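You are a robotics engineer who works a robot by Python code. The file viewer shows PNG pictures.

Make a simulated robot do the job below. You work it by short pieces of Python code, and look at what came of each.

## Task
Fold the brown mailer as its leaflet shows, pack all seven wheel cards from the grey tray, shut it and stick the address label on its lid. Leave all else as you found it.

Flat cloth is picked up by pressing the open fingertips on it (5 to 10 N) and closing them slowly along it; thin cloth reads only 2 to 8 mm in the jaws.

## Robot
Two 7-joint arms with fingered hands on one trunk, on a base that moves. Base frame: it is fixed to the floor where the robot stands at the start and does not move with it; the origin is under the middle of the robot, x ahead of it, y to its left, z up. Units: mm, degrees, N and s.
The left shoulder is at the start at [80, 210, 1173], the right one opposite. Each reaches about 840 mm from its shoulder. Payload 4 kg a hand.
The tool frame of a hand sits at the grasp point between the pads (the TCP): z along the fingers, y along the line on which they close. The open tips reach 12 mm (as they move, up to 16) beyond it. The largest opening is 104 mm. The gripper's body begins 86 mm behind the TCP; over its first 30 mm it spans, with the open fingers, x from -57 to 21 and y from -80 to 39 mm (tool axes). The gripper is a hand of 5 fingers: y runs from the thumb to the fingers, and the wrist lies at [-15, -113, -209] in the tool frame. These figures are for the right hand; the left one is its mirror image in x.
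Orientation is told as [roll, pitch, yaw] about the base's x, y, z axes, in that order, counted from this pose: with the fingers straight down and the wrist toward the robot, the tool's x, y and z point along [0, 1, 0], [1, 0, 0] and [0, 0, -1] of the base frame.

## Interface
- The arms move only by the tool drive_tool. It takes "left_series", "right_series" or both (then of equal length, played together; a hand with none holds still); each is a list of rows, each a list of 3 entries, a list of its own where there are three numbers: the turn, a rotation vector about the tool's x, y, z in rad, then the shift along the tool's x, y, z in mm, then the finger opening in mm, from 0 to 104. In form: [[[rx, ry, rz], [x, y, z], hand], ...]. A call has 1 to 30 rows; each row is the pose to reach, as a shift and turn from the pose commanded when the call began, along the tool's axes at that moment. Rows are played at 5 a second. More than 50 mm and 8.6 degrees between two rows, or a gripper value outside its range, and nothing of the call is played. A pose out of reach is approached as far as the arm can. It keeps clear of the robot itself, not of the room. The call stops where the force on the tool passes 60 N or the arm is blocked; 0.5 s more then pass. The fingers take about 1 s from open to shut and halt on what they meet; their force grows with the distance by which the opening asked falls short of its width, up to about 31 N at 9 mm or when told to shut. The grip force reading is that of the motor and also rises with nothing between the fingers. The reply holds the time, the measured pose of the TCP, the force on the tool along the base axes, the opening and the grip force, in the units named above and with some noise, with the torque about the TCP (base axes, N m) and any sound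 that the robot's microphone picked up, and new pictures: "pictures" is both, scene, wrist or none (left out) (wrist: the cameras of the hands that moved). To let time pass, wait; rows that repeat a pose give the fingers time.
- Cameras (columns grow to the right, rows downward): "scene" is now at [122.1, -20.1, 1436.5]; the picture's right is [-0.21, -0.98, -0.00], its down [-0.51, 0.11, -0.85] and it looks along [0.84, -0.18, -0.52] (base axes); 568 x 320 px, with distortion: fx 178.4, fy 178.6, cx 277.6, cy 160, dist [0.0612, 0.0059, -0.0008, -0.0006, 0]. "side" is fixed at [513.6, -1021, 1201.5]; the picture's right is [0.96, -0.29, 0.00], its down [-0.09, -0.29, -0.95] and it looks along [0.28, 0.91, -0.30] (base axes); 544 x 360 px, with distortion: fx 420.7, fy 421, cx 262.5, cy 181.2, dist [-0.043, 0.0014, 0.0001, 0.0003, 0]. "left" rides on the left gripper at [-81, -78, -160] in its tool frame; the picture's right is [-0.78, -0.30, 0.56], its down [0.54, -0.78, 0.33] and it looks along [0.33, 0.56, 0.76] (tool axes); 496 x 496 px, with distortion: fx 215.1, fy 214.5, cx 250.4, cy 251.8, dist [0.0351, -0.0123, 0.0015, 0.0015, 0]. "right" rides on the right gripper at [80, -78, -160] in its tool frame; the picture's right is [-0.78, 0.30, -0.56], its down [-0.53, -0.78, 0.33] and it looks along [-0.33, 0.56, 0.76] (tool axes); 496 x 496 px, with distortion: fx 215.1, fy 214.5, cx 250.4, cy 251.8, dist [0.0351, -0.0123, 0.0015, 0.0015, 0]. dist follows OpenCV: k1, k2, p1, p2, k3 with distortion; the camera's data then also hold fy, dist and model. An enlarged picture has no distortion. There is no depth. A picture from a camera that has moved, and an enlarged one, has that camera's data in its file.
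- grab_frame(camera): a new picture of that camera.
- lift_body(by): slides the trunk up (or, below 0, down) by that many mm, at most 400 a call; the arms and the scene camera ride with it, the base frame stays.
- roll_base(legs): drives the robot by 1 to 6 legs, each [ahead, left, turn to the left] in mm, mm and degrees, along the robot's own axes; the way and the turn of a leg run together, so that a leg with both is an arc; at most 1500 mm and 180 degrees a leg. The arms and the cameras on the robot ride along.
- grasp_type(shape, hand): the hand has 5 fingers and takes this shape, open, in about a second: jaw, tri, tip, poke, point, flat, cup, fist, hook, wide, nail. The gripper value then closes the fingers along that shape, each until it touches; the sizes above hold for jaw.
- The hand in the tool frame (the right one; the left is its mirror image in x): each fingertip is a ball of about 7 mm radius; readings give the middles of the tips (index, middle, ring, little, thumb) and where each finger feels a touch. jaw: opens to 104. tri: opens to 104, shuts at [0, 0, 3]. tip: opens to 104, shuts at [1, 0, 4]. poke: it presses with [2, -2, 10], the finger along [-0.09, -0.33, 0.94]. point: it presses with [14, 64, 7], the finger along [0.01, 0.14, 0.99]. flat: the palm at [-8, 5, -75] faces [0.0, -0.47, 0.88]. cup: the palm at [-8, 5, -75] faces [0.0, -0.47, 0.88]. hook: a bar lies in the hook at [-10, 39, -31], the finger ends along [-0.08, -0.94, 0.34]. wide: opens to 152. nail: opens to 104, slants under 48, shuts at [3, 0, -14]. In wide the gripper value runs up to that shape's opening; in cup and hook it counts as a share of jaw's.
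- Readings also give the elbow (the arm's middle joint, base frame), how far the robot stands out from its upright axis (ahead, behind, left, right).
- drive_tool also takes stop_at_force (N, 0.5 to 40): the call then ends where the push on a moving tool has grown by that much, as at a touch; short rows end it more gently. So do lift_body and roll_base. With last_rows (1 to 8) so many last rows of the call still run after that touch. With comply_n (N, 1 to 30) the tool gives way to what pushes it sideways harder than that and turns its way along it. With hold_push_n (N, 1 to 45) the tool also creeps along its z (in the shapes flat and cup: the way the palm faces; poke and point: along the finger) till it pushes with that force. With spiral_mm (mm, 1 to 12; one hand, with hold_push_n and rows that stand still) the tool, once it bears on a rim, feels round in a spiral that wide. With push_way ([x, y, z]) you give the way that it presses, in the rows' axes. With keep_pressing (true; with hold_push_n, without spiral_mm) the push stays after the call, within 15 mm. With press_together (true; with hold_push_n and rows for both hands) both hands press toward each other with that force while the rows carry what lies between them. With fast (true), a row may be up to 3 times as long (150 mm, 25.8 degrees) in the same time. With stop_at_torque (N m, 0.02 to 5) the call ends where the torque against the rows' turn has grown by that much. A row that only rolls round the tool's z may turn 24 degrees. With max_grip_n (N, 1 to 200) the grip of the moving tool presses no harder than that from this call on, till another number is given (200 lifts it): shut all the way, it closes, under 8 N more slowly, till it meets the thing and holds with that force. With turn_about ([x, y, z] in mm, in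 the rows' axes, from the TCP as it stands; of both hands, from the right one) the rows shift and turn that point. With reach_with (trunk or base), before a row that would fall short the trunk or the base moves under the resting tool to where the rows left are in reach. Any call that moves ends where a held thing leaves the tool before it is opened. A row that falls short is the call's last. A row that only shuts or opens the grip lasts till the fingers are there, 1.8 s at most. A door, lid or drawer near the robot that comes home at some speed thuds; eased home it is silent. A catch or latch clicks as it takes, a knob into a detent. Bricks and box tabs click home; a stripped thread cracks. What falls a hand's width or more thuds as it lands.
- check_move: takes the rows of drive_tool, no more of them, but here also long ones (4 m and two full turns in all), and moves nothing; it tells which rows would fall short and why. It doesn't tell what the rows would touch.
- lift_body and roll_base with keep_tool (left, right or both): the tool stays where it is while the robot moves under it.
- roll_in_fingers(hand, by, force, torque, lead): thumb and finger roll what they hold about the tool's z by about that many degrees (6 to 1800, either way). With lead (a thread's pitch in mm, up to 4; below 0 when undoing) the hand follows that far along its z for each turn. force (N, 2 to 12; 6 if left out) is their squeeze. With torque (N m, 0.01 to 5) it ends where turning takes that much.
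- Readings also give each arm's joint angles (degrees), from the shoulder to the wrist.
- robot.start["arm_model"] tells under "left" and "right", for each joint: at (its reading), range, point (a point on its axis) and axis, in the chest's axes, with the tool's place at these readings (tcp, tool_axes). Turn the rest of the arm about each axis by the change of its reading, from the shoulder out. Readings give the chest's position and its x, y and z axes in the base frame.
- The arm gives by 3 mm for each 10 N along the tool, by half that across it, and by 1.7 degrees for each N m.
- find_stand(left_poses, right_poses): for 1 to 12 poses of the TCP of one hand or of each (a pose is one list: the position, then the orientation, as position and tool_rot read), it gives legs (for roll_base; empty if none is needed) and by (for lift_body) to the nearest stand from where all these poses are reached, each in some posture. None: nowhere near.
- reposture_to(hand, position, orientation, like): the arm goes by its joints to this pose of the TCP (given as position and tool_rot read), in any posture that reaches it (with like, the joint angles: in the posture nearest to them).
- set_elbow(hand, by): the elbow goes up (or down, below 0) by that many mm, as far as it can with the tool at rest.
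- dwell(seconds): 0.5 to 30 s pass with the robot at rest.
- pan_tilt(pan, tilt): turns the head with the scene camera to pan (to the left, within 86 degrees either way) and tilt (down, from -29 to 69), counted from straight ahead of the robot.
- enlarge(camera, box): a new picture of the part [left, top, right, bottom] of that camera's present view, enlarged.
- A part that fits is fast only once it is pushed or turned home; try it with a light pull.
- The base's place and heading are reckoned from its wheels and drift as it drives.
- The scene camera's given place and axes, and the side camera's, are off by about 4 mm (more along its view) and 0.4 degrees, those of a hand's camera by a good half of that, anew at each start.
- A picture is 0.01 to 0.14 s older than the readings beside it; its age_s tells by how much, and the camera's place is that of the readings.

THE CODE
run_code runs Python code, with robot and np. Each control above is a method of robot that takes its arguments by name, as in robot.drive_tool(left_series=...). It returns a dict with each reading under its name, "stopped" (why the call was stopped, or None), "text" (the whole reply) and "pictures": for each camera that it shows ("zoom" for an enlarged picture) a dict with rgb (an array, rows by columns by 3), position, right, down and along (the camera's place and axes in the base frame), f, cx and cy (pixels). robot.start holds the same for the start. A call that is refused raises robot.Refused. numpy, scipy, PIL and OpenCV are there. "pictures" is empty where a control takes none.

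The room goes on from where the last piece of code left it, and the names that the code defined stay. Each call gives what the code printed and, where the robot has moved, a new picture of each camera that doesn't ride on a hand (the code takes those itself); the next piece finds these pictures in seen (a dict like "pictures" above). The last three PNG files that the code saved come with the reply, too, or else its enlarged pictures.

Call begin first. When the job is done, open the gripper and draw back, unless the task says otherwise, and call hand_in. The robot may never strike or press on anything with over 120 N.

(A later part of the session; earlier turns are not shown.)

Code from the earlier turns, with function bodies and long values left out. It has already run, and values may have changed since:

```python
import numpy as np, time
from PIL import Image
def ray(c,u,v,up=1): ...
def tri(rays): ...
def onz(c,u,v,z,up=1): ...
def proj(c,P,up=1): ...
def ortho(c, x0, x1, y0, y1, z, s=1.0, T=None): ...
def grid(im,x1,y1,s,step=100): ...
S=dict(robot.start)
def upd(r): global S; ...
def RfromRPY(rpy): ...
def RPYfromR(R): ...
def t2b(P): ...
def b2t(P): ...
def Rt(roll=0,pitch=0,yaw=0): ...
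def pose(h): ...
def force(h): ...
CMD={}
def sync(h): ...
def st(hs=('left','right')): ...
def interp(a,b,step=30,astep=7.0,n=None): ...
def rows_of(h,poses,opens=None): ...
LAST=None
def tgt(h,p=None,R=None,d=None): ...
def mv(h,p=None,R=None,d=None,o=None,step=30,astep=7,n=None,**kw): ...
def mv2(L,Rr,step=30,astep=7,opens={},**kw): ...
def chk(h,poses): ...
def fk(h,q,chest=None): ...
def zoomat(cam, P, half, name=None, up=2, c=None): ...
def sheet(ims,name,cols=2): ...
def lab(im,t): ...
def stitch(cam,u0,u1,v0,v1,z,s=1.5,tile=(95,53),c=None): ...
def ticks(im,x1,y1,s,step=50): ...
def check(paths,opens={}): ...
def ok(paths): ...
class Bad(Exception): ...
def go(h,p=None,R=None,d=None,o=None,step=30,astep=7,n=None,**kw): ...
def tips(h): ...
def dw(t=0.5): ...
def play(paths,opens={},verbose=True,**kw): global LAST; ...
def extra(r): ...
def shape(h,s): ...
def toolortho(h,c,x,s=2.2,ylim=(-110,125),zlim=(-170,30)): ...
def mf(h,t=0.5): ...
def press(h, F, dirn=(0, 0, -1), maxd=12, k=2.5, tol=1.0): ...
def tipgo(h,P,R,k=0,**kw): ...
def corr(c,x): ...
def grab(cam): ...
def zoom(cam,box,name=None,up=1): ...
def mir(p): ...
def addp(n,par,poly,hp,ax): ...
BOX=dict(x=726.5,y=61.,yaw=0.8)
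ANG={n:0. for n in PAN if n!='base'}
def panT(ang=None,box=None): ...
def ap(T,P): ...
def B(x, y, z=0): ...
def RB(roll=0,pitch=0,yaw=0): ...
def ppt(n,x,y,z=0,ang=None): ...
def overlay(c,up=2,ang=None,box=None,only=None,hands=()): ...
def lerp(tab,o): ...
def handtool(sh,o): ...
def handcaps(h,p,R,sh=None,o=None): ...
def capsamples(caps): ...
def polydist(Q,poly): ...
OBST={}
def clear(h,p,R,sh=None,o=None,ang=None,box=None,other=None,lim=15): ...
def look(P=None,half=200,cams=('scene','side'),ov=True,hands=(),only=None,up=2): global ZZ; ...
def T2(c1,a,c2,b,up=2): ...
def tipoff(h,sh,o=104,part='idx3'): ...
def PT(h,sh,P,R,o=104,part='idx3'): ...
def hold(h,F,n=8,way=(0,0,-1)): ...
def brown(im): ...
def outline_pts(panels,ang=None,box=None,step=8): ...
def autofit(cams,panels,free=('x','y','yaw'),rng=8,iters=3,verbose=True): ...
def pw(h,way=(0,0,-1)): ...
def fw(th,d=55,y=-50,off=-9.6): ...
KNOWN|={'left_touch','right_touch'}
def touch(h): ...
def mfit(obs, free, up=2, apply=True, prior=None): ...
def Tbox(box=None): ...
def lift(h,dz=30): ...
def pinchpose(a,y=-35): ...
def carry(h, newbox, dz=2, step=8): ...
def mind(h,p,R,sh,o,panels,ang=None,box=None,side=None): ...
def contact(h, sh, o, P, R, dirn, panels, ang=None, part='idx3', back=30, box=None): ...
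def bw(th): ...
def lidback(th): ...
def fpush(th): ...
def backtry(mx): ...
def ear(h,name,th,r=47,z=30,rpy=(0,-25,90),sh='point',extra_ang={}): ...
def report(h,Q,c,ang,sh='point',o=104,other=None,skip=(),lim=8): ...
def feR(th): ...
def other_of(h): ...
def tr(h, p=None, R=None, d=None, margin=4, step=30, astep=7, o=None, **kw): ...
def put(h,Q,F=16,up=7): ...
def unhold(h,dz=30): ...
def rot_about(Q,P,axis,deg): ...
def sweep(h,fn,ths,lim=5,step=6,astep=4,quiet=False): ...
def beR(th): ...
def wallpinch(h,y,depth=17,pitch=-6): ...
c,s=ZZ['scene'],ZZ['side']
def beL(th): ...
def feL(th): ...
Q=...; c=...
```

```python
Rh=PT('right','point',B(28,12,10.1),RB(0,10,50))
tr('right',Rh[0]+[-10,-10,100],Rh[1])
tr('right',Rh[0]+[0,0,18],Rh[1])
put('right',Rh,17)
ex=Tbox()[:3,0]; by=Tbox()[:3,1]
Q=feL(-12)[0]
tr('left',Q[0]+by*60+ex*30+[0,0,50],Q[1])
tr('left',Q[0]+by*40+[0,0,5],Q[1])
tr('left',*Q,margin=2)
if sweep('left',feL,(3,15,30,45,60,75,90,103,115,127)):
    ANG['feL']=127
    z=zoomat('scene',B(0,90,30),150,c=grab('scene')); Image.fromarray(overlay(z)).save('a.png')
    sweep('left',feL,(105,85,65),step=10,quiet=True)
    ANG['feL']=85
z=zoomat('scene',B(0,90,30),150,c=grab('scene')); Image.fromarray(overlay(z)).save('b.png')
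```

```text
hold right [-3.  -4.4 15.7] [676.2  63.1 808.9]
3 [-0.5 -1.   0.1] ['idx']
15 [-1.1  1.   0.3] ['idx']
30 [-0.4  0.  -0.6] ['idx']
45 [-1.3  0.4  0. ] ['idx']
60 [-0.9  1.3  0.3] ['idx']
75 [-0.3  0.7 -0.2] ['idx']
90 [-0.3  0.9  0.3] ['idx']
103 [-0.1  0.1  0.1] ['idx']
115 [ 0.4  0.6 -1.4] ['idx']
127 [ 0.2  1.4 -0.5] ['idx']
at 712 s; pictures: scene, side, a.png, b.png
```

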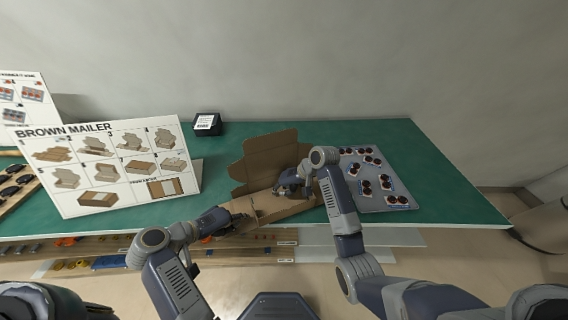

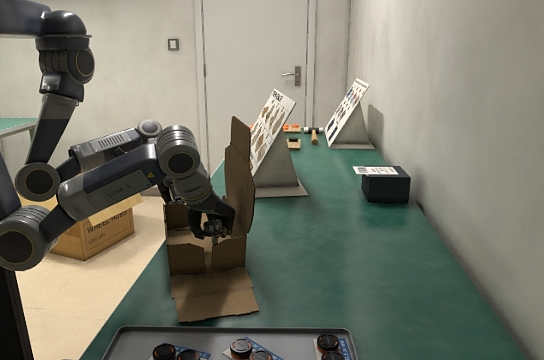

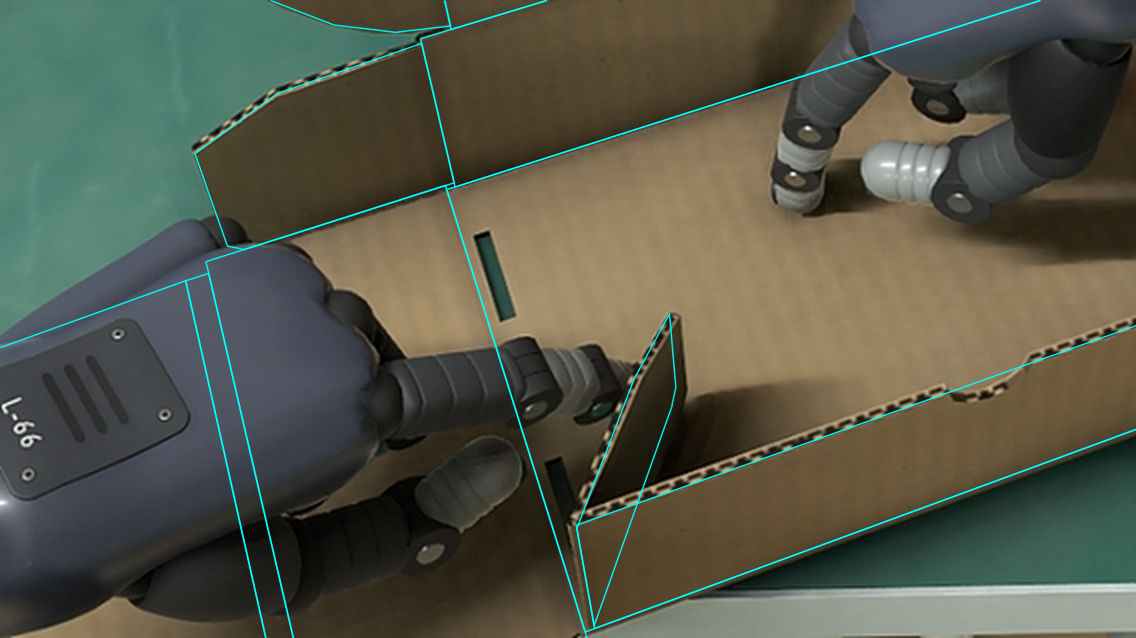

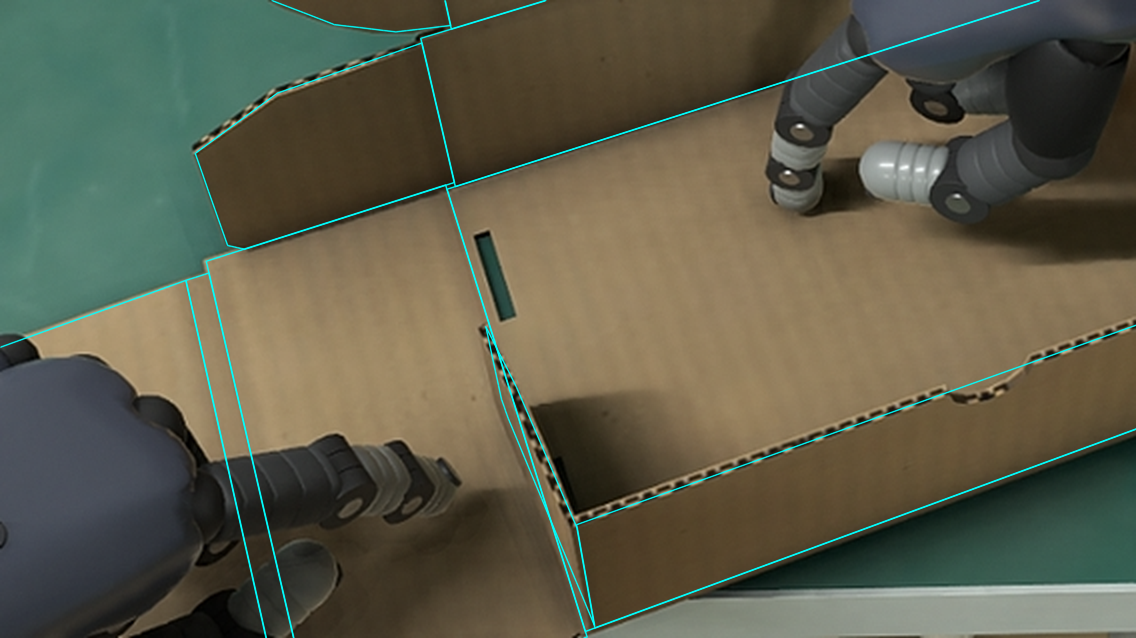

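```python
def obsd(P,n='leaflet'):
    c,Rm,half=OBST[n]; return np.linalg.norm(np.maximum(np.abs((np.atleast_2d(P)-c)@Rm)-half,0),axis=1)
def wristpt(h,Q): return Q[1]@np.array([15 if h=='left' else -15,-113,-209.])+Q[0]
Q=beL(-10)[0]
for q in (Q,(Q[0]+by*35,Q[1])):
    w=wristpt('left',q); print(w,obsd(w))
tr('left',d=by*45+[0,0,5],margin=2)
tr('left',Q[0]+by*40-ex*45+[0,0,15],Q[1])
st(['left'])
tr('left',Q[0]+by*30+[0,0,3],Q[1],step=12)
tr('left',*Q,margin=2,step=12)
if sweep('left',beL,(3,15,30,45,60,75,90,103,115,127)):
    ANG['beL']=127
    z=zoomat('scene',B(0,90,30),150,c=grab('scene')); Image.fromarray(overlay(z)).save('a.png')
    sweep('left',beL,(105,85,65),step=10,quiet=True)
    ANG['beL']=85
z=zoomat('scene',B(0,90,30),150,c=grab('scene')); Image.fromarray(overlay(z)).save('b.png')
```

```text
[642.2 430.5 986.1] [112.4]
[629.7 463.2 986.1] [116.7]
L p [622.7 300.5 819.5] rpy [ -0.1 -11.7 -71.2] F [-0.3 -0.2  0.4] w 0.1 gf 0.0 point q [ 66  27 -48  88  70 -99 -76] elb [314. 381. 902.]
3 [ 0.3 -0.6  1.2] ['idx']
15 [ 1.1  1.  -0.2] ['idx']
30 [1.4 0.6 0.3] ['idx']
45 [ 0.5  0.9 -0.9] ['idx']
60 [ 0.7  1.6 -0.4] ['idx']
75 [ 0.3  0.5 -0.8] ['idx']
90 [-0.3  1.2 -0.2] ['idx']
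103 [-1.3  0.2  0.4] ['idx']
115 [-0.9  0.6  0.2] ['idx']
127 [-0.7  0.4  0.3] ['idx']
at 730 s; pictures: scene, side, a.png, b.png
```

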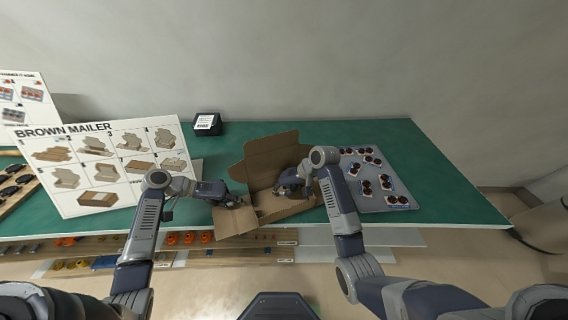

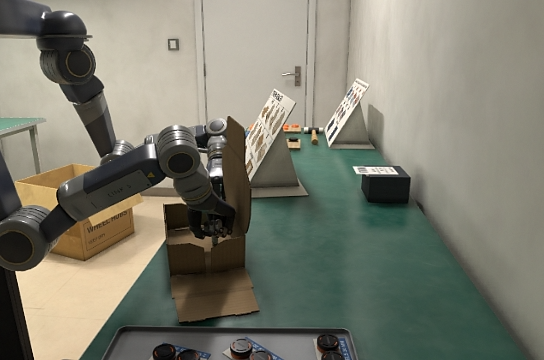

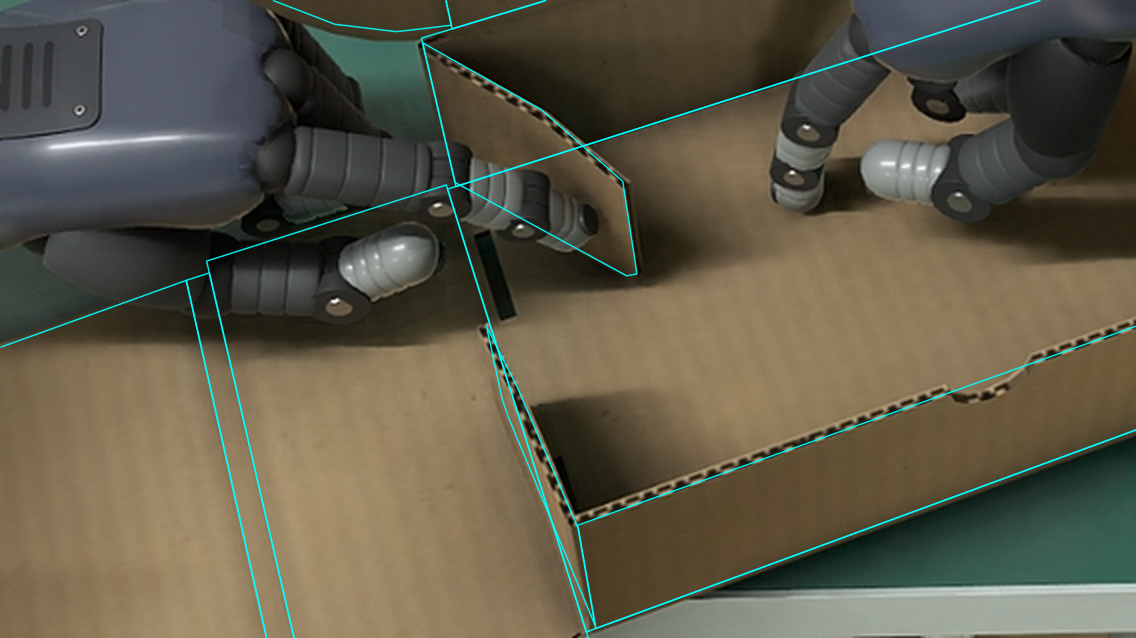

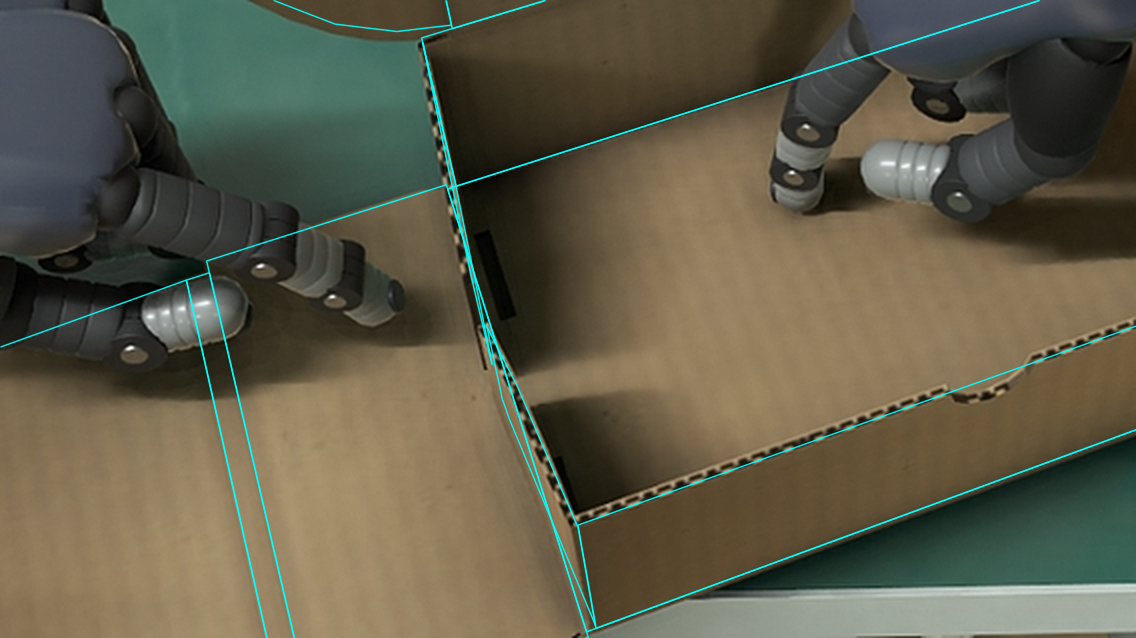

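```python
ANG.update(beL=83,back=88.5,front=88)
tr('left',d=by*40+[0,0,10],margin=2)
tipR=tips('right')[0]
for a in (0,4,8,12):
    Q=rot_about(pose('right'),tipR,by,a)
    print(a,[x for x in clear('right',*Q,ang={'back':84},lim=12) if x[1] not in('table','base')])
def soL(th):
    ang={'soL':th,'spL':2,'siL':2}
    T=panT(ang)['siL']; n=T[:3,2]
    P=ap(T,[np.interp(th,[10,50],[-47,-30]),192,-8.6]); R=RB(0,np.interp(th,[10,60],[-48,-35]),np.interp(th,[10,60],[-42,-65]))
    return contact('left','point',104,P,R,n,['soL','spL','siL'],ang)
oc=other_of('left')
for th in (-8,0,10,30,50,70,90):
    Q,c=soL(th); print(th,PT('left','point',[0,0,0],Q[1])[0]*-1+Q[0],end=''); report('left',Q,c,{'soL':th},other=oc,skip=('soL','siL','spL'),lim=12)
Q=soL(-8)[0]
print(check({'left':[(Q[0]+[-30,60,120],Q[1]),(Q[0]+[-45,20,0],Q[1])]+[soL(t)[0] for t in (-8,10,45,90)]}).split('\n')[0])
```

```text
0 []
4 [(8.8, 'lid', 'lit1')]
8 [(2.5, 'lid', 'lit1'), (7.2, 'back', 'lit1'), (8.5, 'lid', 'ring1'), (9.2, 'lid', 'palm'), (10.9, 'back', 'lit2'), (11.7, 'back', 'ring1')]
12 [(-3.7, 'lid', 'lit1'), (2.5, 'back', 'lit1'), (2.6, 'lid', 'palm'), (2.7, 'lid', 'ring1'), (6.7, 'back', 'ring1'), (7.3, 'back', 'lit2')]
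-8 [542.4 203.3 765.2]   [508.7 232.1 718.8] ('siL', 'idx1', array([-73., 219.,  -6.])) []
0 [541.  207.1 780.9]   [507.3 235.9 734.4] ('siL', 'idx2', array([-70., 218.,  -8.])) []
10 [540.5 208.2 800.4]   [506.8 237.  754. ] ('siL', 'idx2', array([-67., 217.,  -9.])) []
30 [551.5 203.3 835.9]   [519.4 239.1 793.4] ('siL', 'idx1', array([-58., 229., -11.])) []
50 [565.9 189.4 861.9]   [537.1 232.3 823.8] ('siL', 'idx3', array([-30., 192.,  -9.])) []
70 [574.5 166.8 879. ]   [548.  213.  843.2] ('siL', 'idx3', array([-30., 192.,  -9.])) []
90 [584.7 140.  886.8]   [558.2 186.2 851. ] ('siL', 'idx3', array([-30., 192.,  -9.])) []
every row is in reach
at 731 s; pictures: scene, side
```

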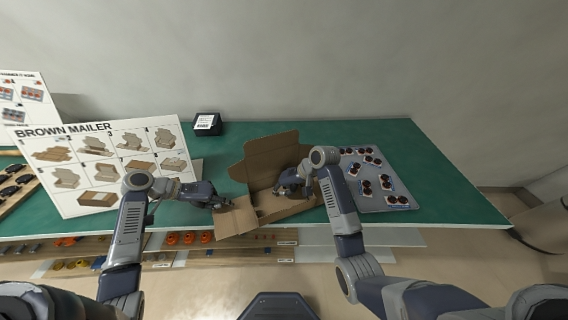

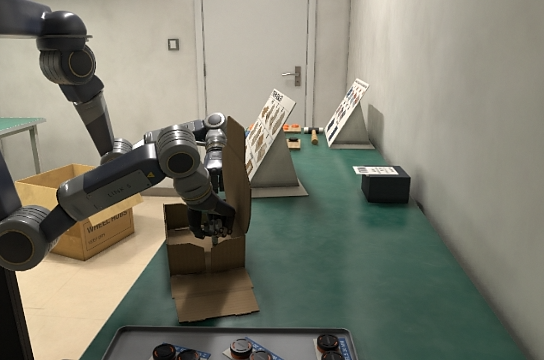

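```python
def lean(h,axis,deg,F=17):
    CMD[h]=pose(h); P=tips(h)[0]
    path=[rot_about(CMD[h],P,axis,a) for a in np.linspace(0,deg,int(abs(deg)/1.5)+2)[1:]]
    if not ok({h:path}): raise Bad('lean')
    play({h:path},hold_push_n=F,keep_pressing=True,push_way=pw(h)); hold(h,F,n=5)
def edgegap(h,Q,sh=None,o=None):
    P,r,nm=capsamples(handcaps(h,*Q,sh,o)); k=(P[:,2]-r<803)
    if not k.any(): return None
    g=(561.5-0.017*(P[:,1]-55))-(P[:,0]+r); i=np.where(k)[0][g[k].argmin()]; return round(g[i],1),str(nm[i])
lean('right',by,8); ANG['back']=85
for th in (-6,0,10,20): print(edgegap('left',soL(th)[0]))
Q=soL(-6)[0]
tr('left',d=[0,0,50])
tr('left',Q[0]+[-10,70,150],RB(0,-35,-55))
tr('left',Q[0]+[-55,40,60],Q[1])
tr('left',Q[0]+[-55,25,0],Q[1])
st(['left'])
tr('left',*Q,margin=2,step=8,stop_at_force=3)
look(B(-40,190,0),130,cams=('scene','left'),hands=())
```

```text
hold right [-0.6 -3.6 17. ] [677.9  67.  809.9]
(np.float64(10.0), 'idx3')
(np.float64(10.9), 'idx3')
(np.float64(11.4), 'idx3')
(np.float64(37.8), 'mid2')
L p [454.5 259.2 722.6] rpy [  0.1 -47.9 -21.5] F [-0.6 -0.2  0.1] w 0.1 gf 0.1 point q [  65  -32   15   87   87  -98 -126] elb [207. 100. 931.]
at 742 s; pictures: scene, side, a.png, b.png
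```

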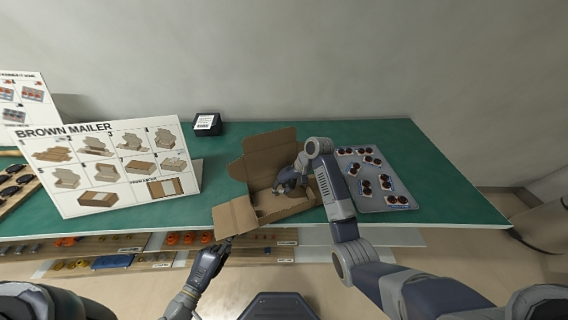

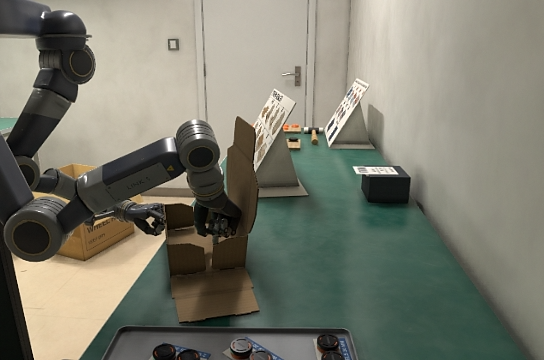

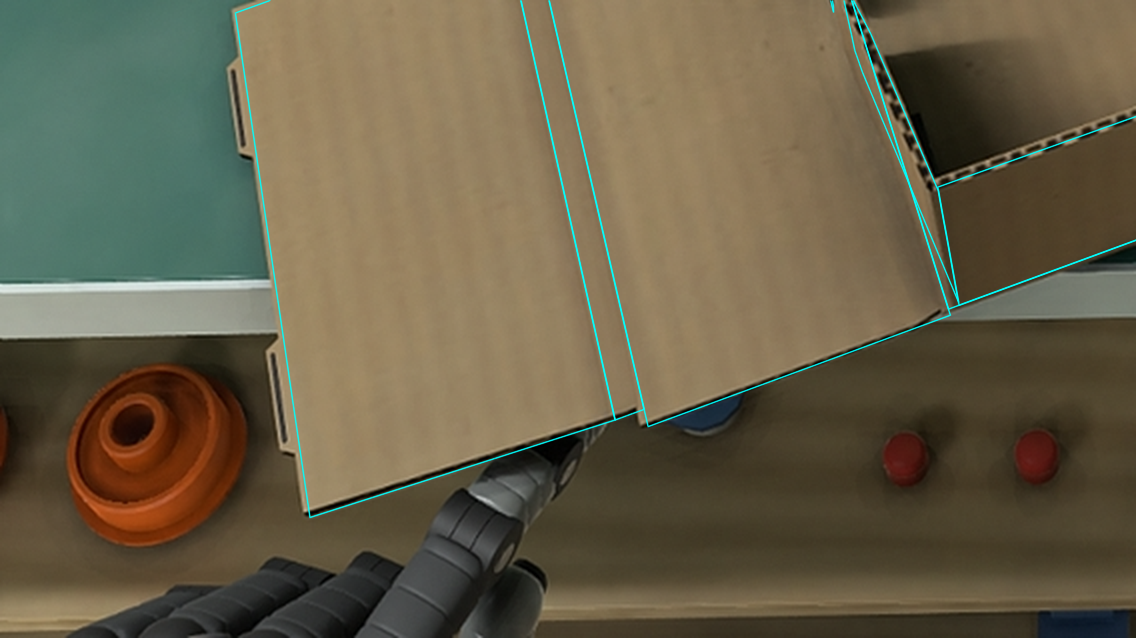

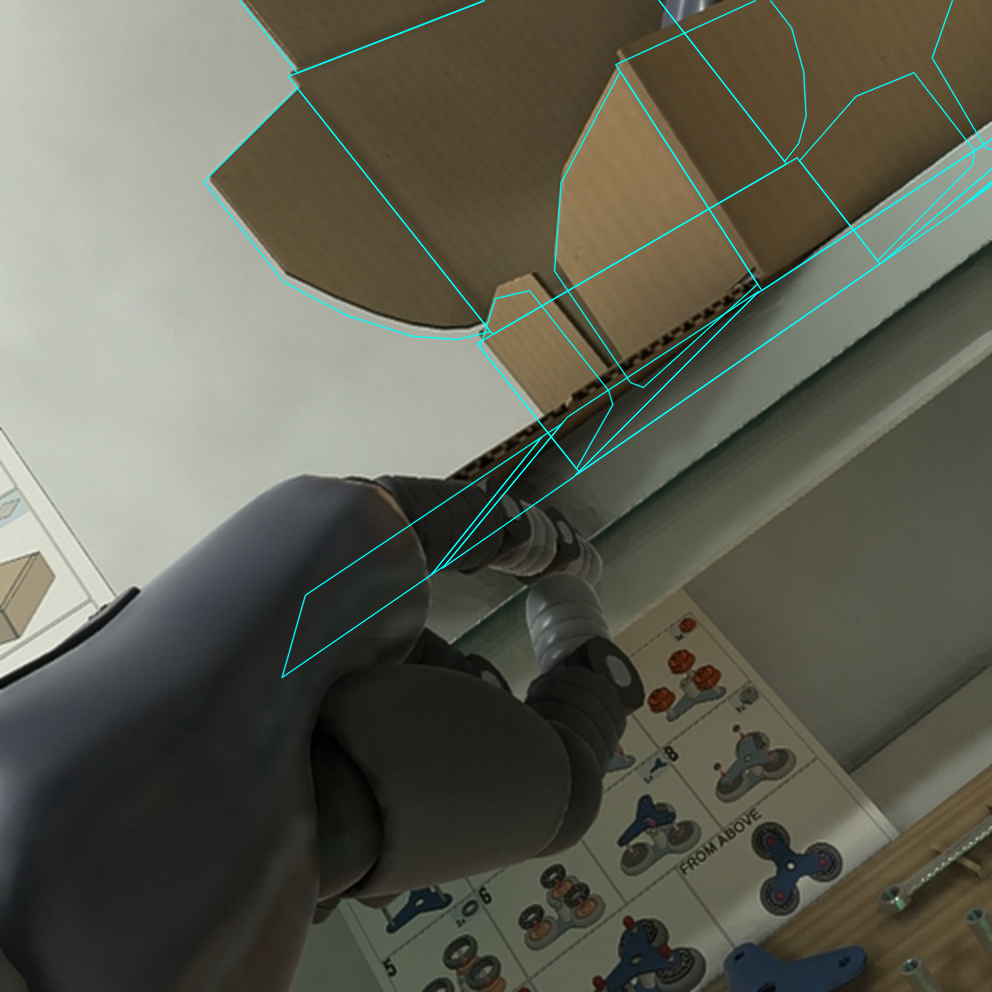

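```python
okk=sweep('left',soL,(2,10,20,30,42,54,66),lim=6)
ANG['soL']=66
z=zoomat('scene',B(0,130,70),170,c=grab('scene')); Image.fromarray(overlay(z)).save('a.png')
if okk: okk=sweep('left',soL,(76,84,90),lim=6)
ANG['soL']=88
z=zoomat('scene',B(0,110,70),170,c=grab('scene')); Image.fromarray(overlay(z)).save('b.png')
```

```text
2 [-1.4 -0.6 -0.7] ['idx']
10 [ 0.1 -0.2 -1.1] ['idx']
20 [ 0.1 -0.9 -0.7] ['idx']
30 [-0.7  0.2 -1.2] ['idx']
     stops so far : 1
     stopped in row 2 (left hand) : the arm was blocked (hand on something outside); the commanded pose is
Traceback (most recent call last):
  File "code78", line 2, in <module>
    okk=sweep('left',soL,(2,10,20,30,42,54,66),lim=6)
  File "code69", line 5, in sweep
    go(h,*Q,step=step,astep=astep); f=force(h)
    ~~^^^^^^^^^^^^^^^^^^^^^^^^^^^^
  File "code12", line 21, in go
    if r['stopped'] and 'stop_at_force' not in kw: raise Bad(r['stopped'])
                                                   ^^^^^^^^^^^^^^^^^^^^^^^
Bad: stopped in row 2 (left hand): the arm was blocked (hand on something outside); the commanded pose is now the measured one
at 748 s; pictures: scene, side
```

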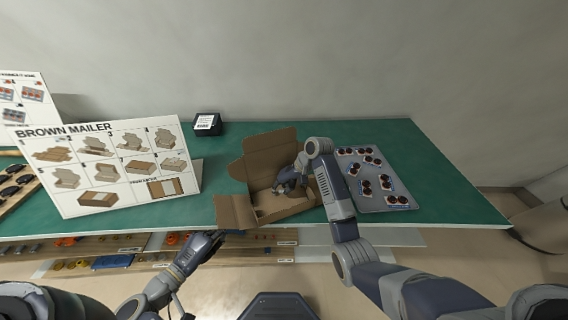

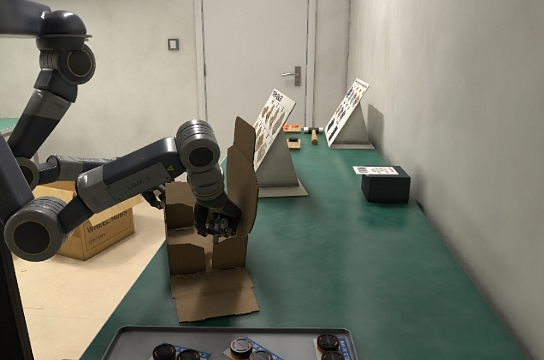

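```python
print(LAST['text']); st(); print(soL(42)[0][0],soL(30)[0][0],edgegap('left',pose('left')))
ANG['soL']=35
look(B(-60,220,30),190,cams=('scene','left'),hands=('left',))
```

```text
time: 747.5
left_position: [571.3, 19.5, 792.5]
left_tool_rot: [0.1, -42.7, -53.0]
left_contact_force: [0.1, 0.2, -0.4]
left_wrist_torque: [-0.03, 0.08, 0.01]
left_gripper_width: 0.1
left_finger_force: 0.0
left_shape: point
left_fingertips: [[-14.1, 63.3, 0.4], [10.7, -7.2, -57.0], [25.1, -9.9, -63.2], [38.0, -10.3, -66.9], [-18.6, 30.4, -27.6]]
left_touch: [[-16.7, 66.4, -18.7], -, -, -, -]
left_joint angles: [61.2, -31.9, 0.6, 106.5, 80.0, -89.0, -105.5]
left_elbow: [220.0, 22.3, 931.5]
right_position: [621.8, -257.1, 820.5]
right_tool_rot: [6.2, 12.5, 49.2]
right_contact_force: [-2.3, -1.4, 17.0]
right_still pressing with: 17
right_wrist_torque: [0.97, -0.58, 0.06]
right_gripper_width: 96.1
right_finger_force: 0.1
right_shape: point
right_fingertips: [[14.7, 62.3, 0.1], [-9.8, -7.5, -57.4], [-24.4, -10.7, -62.7], [-36.5, -9.8, -66.9], [17.9, 31.3, -26.6]]
right_touch: [[9.9, 67.5, 4.8], -, -, -, -]
right_joint angles: [-9.6, 34.1, -4.3, 78.5, 26.7, -102.2, -48.0]
right_elbow: [341.0, -292.9, 915.1]
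left joints allow a turn about the tool's z of: [230.0, -80.0]
trunk travel left (down, up): [-549.0, 291.0]
robot x, y, heading: [201.8, -29.7, -22.8]
stands out: [555.0, 270.0, 368.0, 285.0]
chest position: [201.3, -30.3, 1173.7]
chest axes: [[0.9211, -0.3893, 0.0002], [0.3893, 0.9211, 0.0002], [-0.0002, -0.0001, 1.0]]
head pan, tilt: [0.1, 48.1]
stops so far: 1
stopped in row 2 (left hand): the arm was blocked (hand on something outside); the commanded pose is now the measured one
L p [519.1 239.4 792.5] rpy [  0.1 -42.7 -30.2] F [ 0.   0.2 -0.4] w 0.1 gf 0.0 point q [  61  -32    1  106   80  -89 -106] elb [194. 106. 932.]
R p [672.8   3.9 820.5] rpy [ 6.2 12.5 72. ] F [-1.6 -2.2 17. ] w 96.1 gf 0.1 point q [ -10   34   -4   78   27 -102  -48] elb [ 428. -138.  915.]
[529.6 235.6 813. ] [519.4 239.1 793.4] None
at 748 s; pictures: a.png, b.png
```

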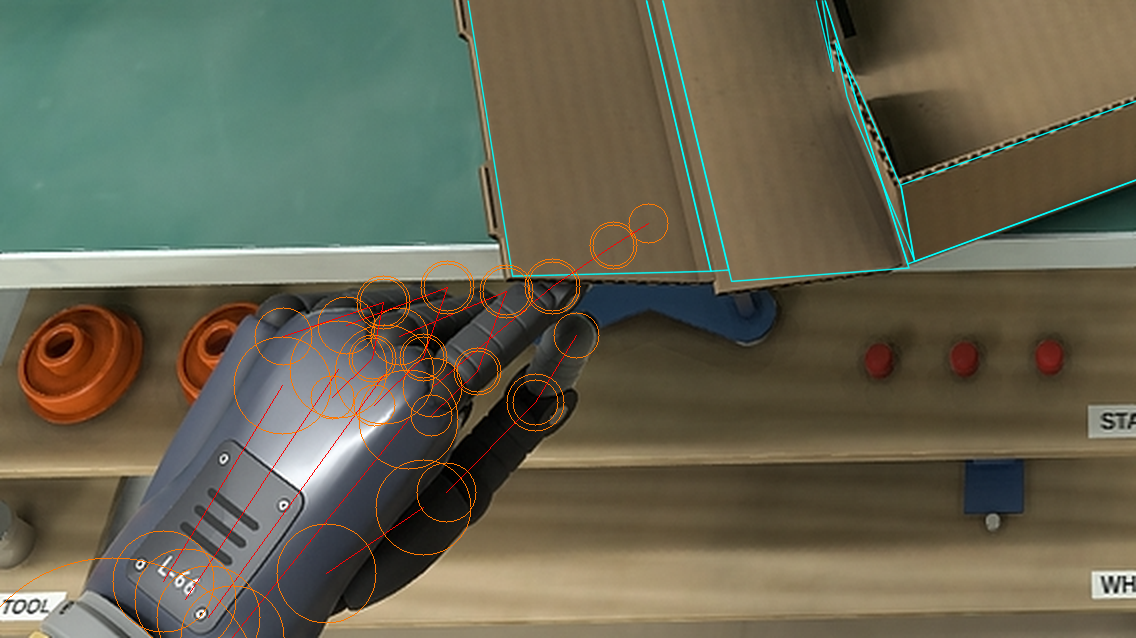

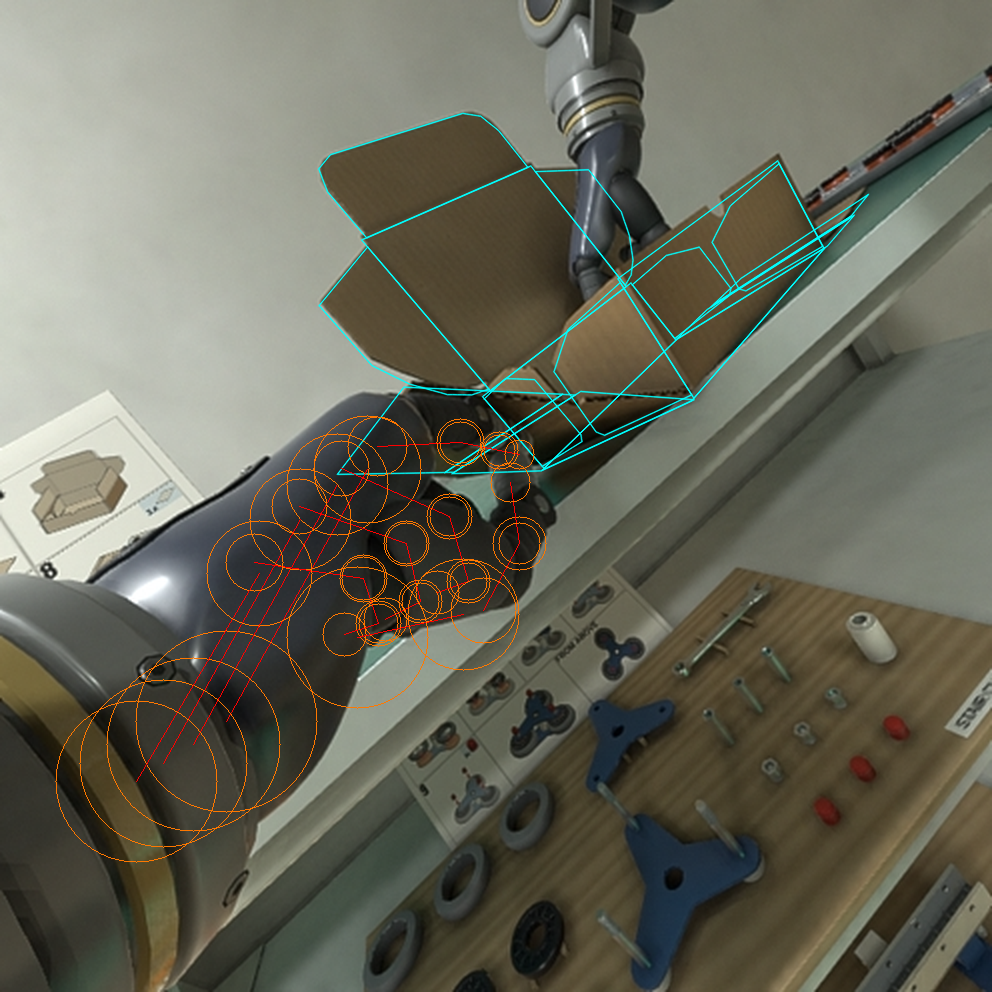

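```python
r=upd(robot.set_elbow(hand='left',by=50)); extra(r); print(r['stopped']); sync('left'); st(['left'])
print(check({'left':interp(CMD['left'],soL(42)[0],6,4)}).split('\n')[0])
```

```text
left hand out of reach, approached as far as the arm can : row 1
     stops so far : 1
None
L p [519.  238.9 792.5] rpy [  0.1 -42.8 -30.3] F [0.1 0.7 0.1] w 0.1 gf 0.0 point q [  92  -34  -13  107   67 -105 -110] elb [279.  79. 936.]
every row is in reach
at 749 s; pictures: scene, side
```

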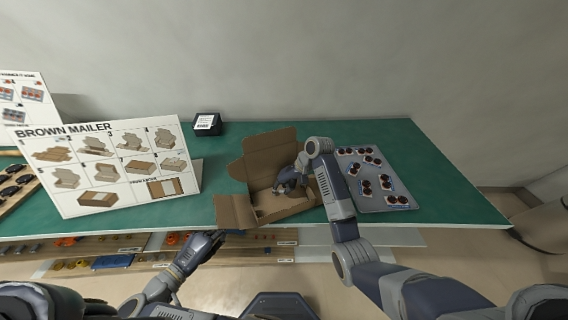

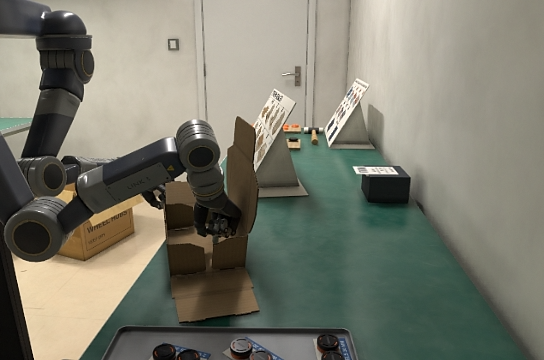

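```python
for th in (36,44,54,66):
    okk=sweep('left',soL,(th,),lim=6); st(['left'])
    if not okk: break
ANG['soL']=66
z=zoomat('scene',B(0,130,70),170,c=grab('scene')); Image.fromarray(overlay(z)).save('a.png')
```

```text
stops so far : 1
36 [-0.3  0.7 -1.4] ['idx']
L p [525.3 238.  805.1] rpy [ -0.2 -41.2 -32.9] F [-0.3  0.7 -1.4] w 96.0 gf 0.2 point q [  87  -32  -14  109   67 -103 -105] elb [262.  87. 929.]
     stops so far : 1
44 [-0.5  0.1 -1.3] ['idx']
L p [531.  235.6 816.1] rpy [  0.3 -39.2 -37. ] F [-0.5  0.1 -1.3] w 96.0 gf 0.1 point q [  80  -28  -15  111   68 -101 -100] elb [245. 102. 922.]
     stops so far : 1
54 [-0.6  1.8 -1.2] ['idx']
L p [539.  230.2 829.3] rpy [ -0.1 -36.6 -41.5] F [-0.6  1.8 -1.2] w 0.0 gf 0.0 point q [  78  -24  -19  113   65 -101  -93] elb [240. 121. 909.]
     stops so far : 1
66 [-0.1  1.5 -0.9] ['idx']
L p [545.8 218.  840.8] rpy [ -0.4 -35.  -43.9] F [-0.1  1.5 -0.9] w 96.0 gf 0.0 point q [  76  -23  -23  116   64 -100  -89] elb [239. 131. 907.]
at 753 s; pictures: scene, side, a.png
```

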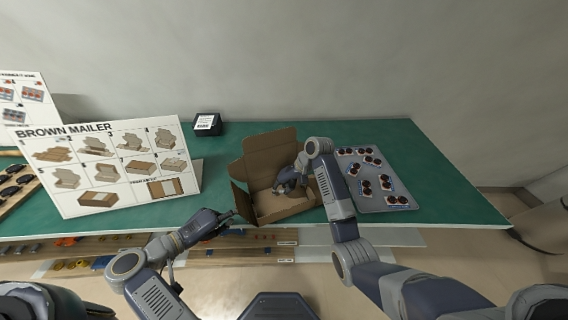

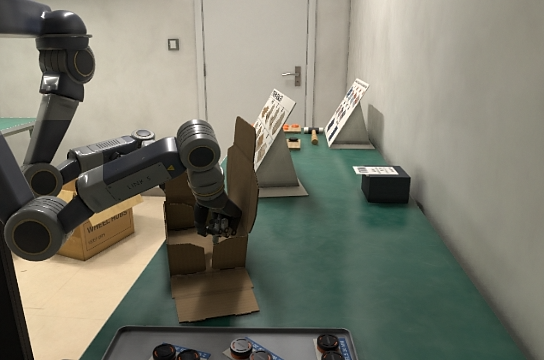

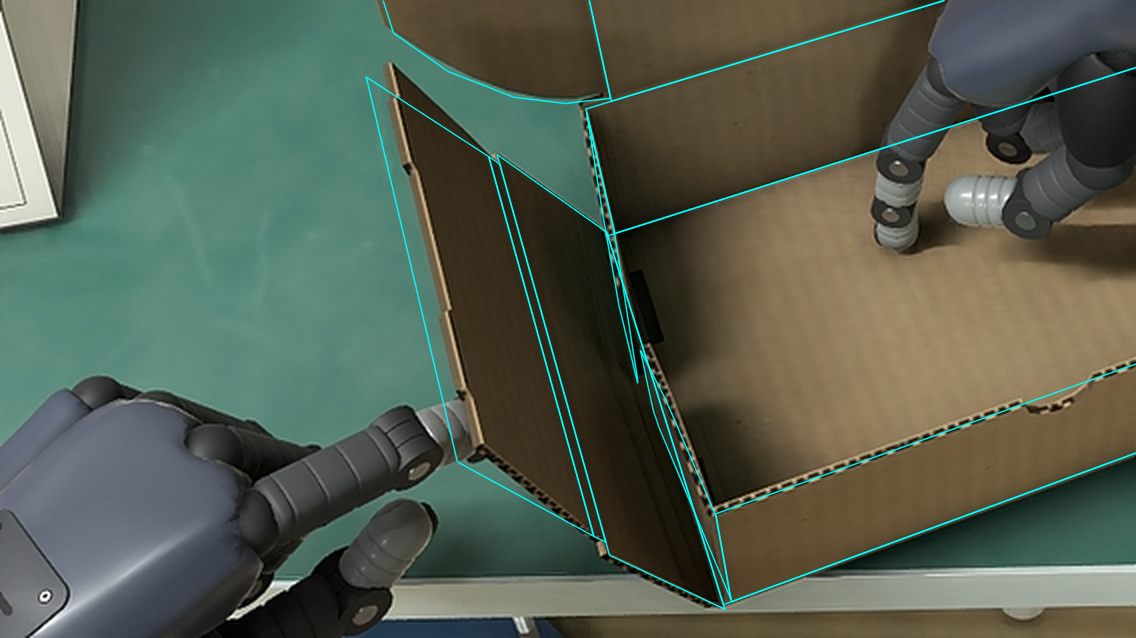

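```python
KNOWN|={'stops so far','stops so far '}
okk=sweep('left',soL,(76,84,90,94),lim=6)
ANG['soL']=90
z=zoomat('scene',B(0,110,70),150,c=grab('scene')); Image.fromarray(overlay(z)).save('a.png')
sweep('left',soL,(75,52),step=10,quiet=True)
ANG['soL']=62
z=zoomat('scene',B(0,110,70),150,c=grab('scene')); Image.fromarray(overlay(z)).save('b.png')
st(['left'])
```

```text
76 [ 0.1  1.3 -0.4] ['idx']
84 [-0.7  1.1 -1.3] ['idx']
90 [-0.6  2.5 -0.7] ['idx']
94 [-1.7  3.4  0.6] ['idx']
L p [537.3 230.4 824.4] rpy [ -0.  -36.8 -40.5] F [ 0.2  0.8 -1. ] w 95.8 gf 0.1 point q [  77  -26  -18  113   66 -100  -94] elb [240. 120. 912.]
at 759 s; pictures: scene, side, a.png, b.png
```

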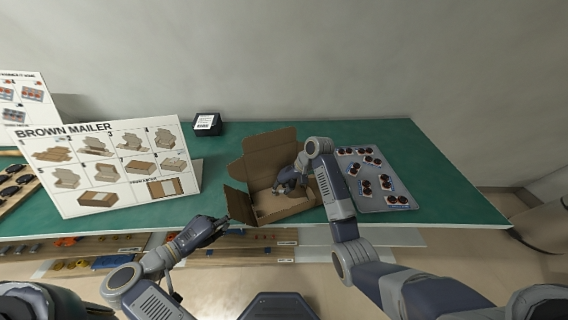

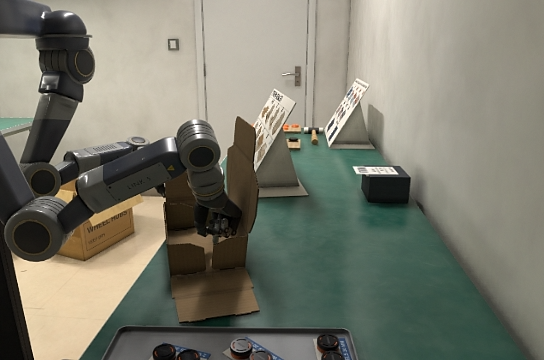

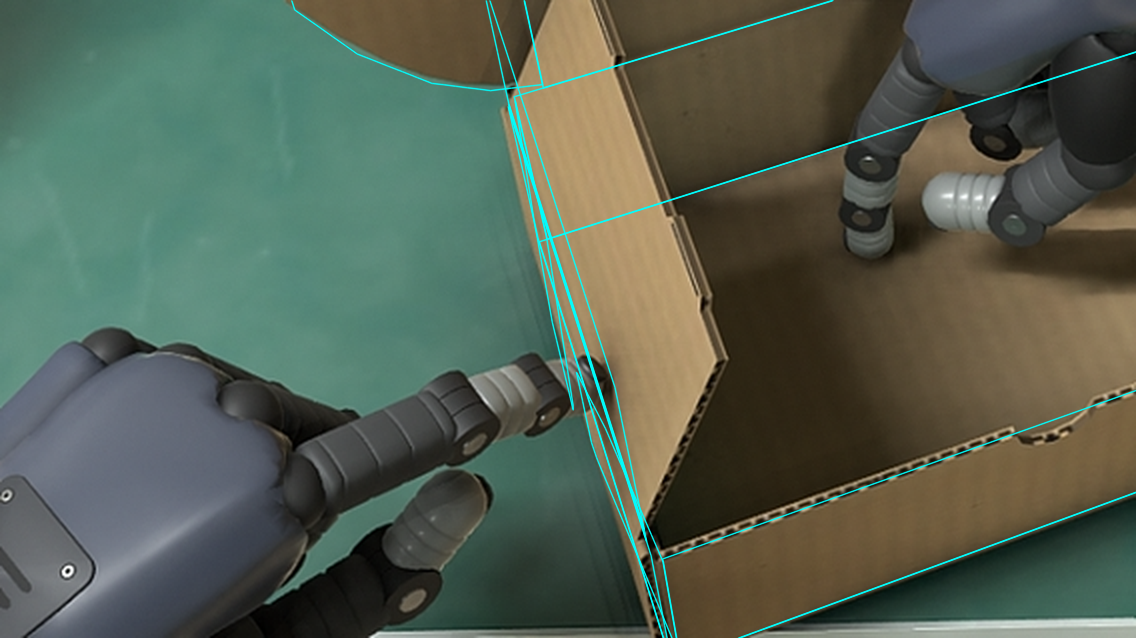

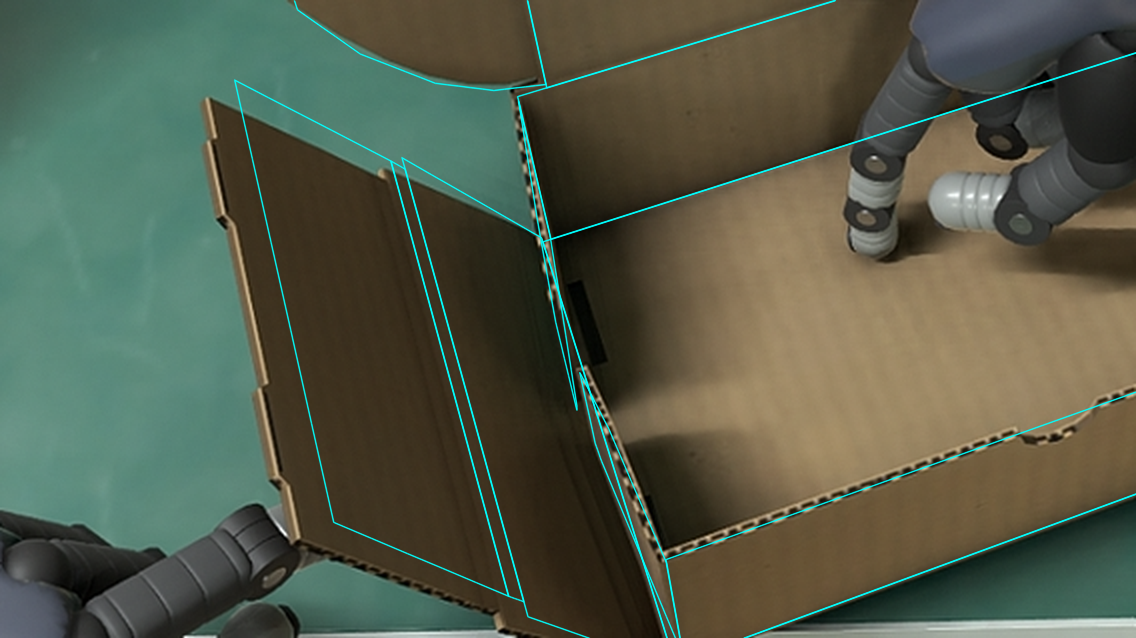

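```python
go('left',d=by*50+[0,0,0],step=12)
ANG.update(soL=56,spL=1,siL=1)
tr('left',[570,310,920],Rt(0,-20,-35))
hold('right',3,n=6); sync('right')
mv('right',d=-ex*8+[0,0,22],step=6,verbose=False); dw(); sync('right')
go('right',CMD['right'][0]-ex*10+[0,0,80],RB(0,5,40),step=12)
tr('right',[600,-60,960],Rt(0,-8,30))
shape('right','jaw'); mv('right',o=40,n=1)
Q=wallpinch('right',-28)
tr('right',Q[0]+[0,0,55],Q[1])
z=zoomat('scene',B(0,0,60),280,c=grab('scene')); Image.fromarray(overlay(z)).save('c.png')
go('right',Q[0],step=8,stop_at_force=3)
mv('right',o=0,n=1,max_grip_n=14); dw()
print(touch('right'),force('right'))
carry('right',dict(x=662,y=60,yaw=0.),dz=1.5)
carry('right',dict(x=655,y=80,yaw=-22.),dz=0)
go('right',d=[0,0,-2],step=2); print(force('right'))
look(B(20,0,60),290); st()
```

```text
hold right [1.2 1.8 2.6] [679.5  66.4 807.9]
['idx', 'mid', 'ring', 'thumb'] [ 0.7  1.  -0.4]
[-0.6  0.3  4.2]
L p [571.9 312.2 919.7] rpy [ -0.2 -20.1 -34.8] F [-0.5  0.1  0. ] w 95.8 gf 0.0 point q [  70    5  -24  124   60 -102  -51] elb [273. 271. 874.]
R p [579.8  80.5 855.5] rpy [  0.1  -6.1 -22. ] F [-0.6  0.3  4.2] w 0.0 gf 13.9 jaw q [ -42   19  -20  102  -39 -109   66] elb [ 344. -110.  884.]
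at 783 s; pictures: scene, side, c.png, a.png, b.png
```

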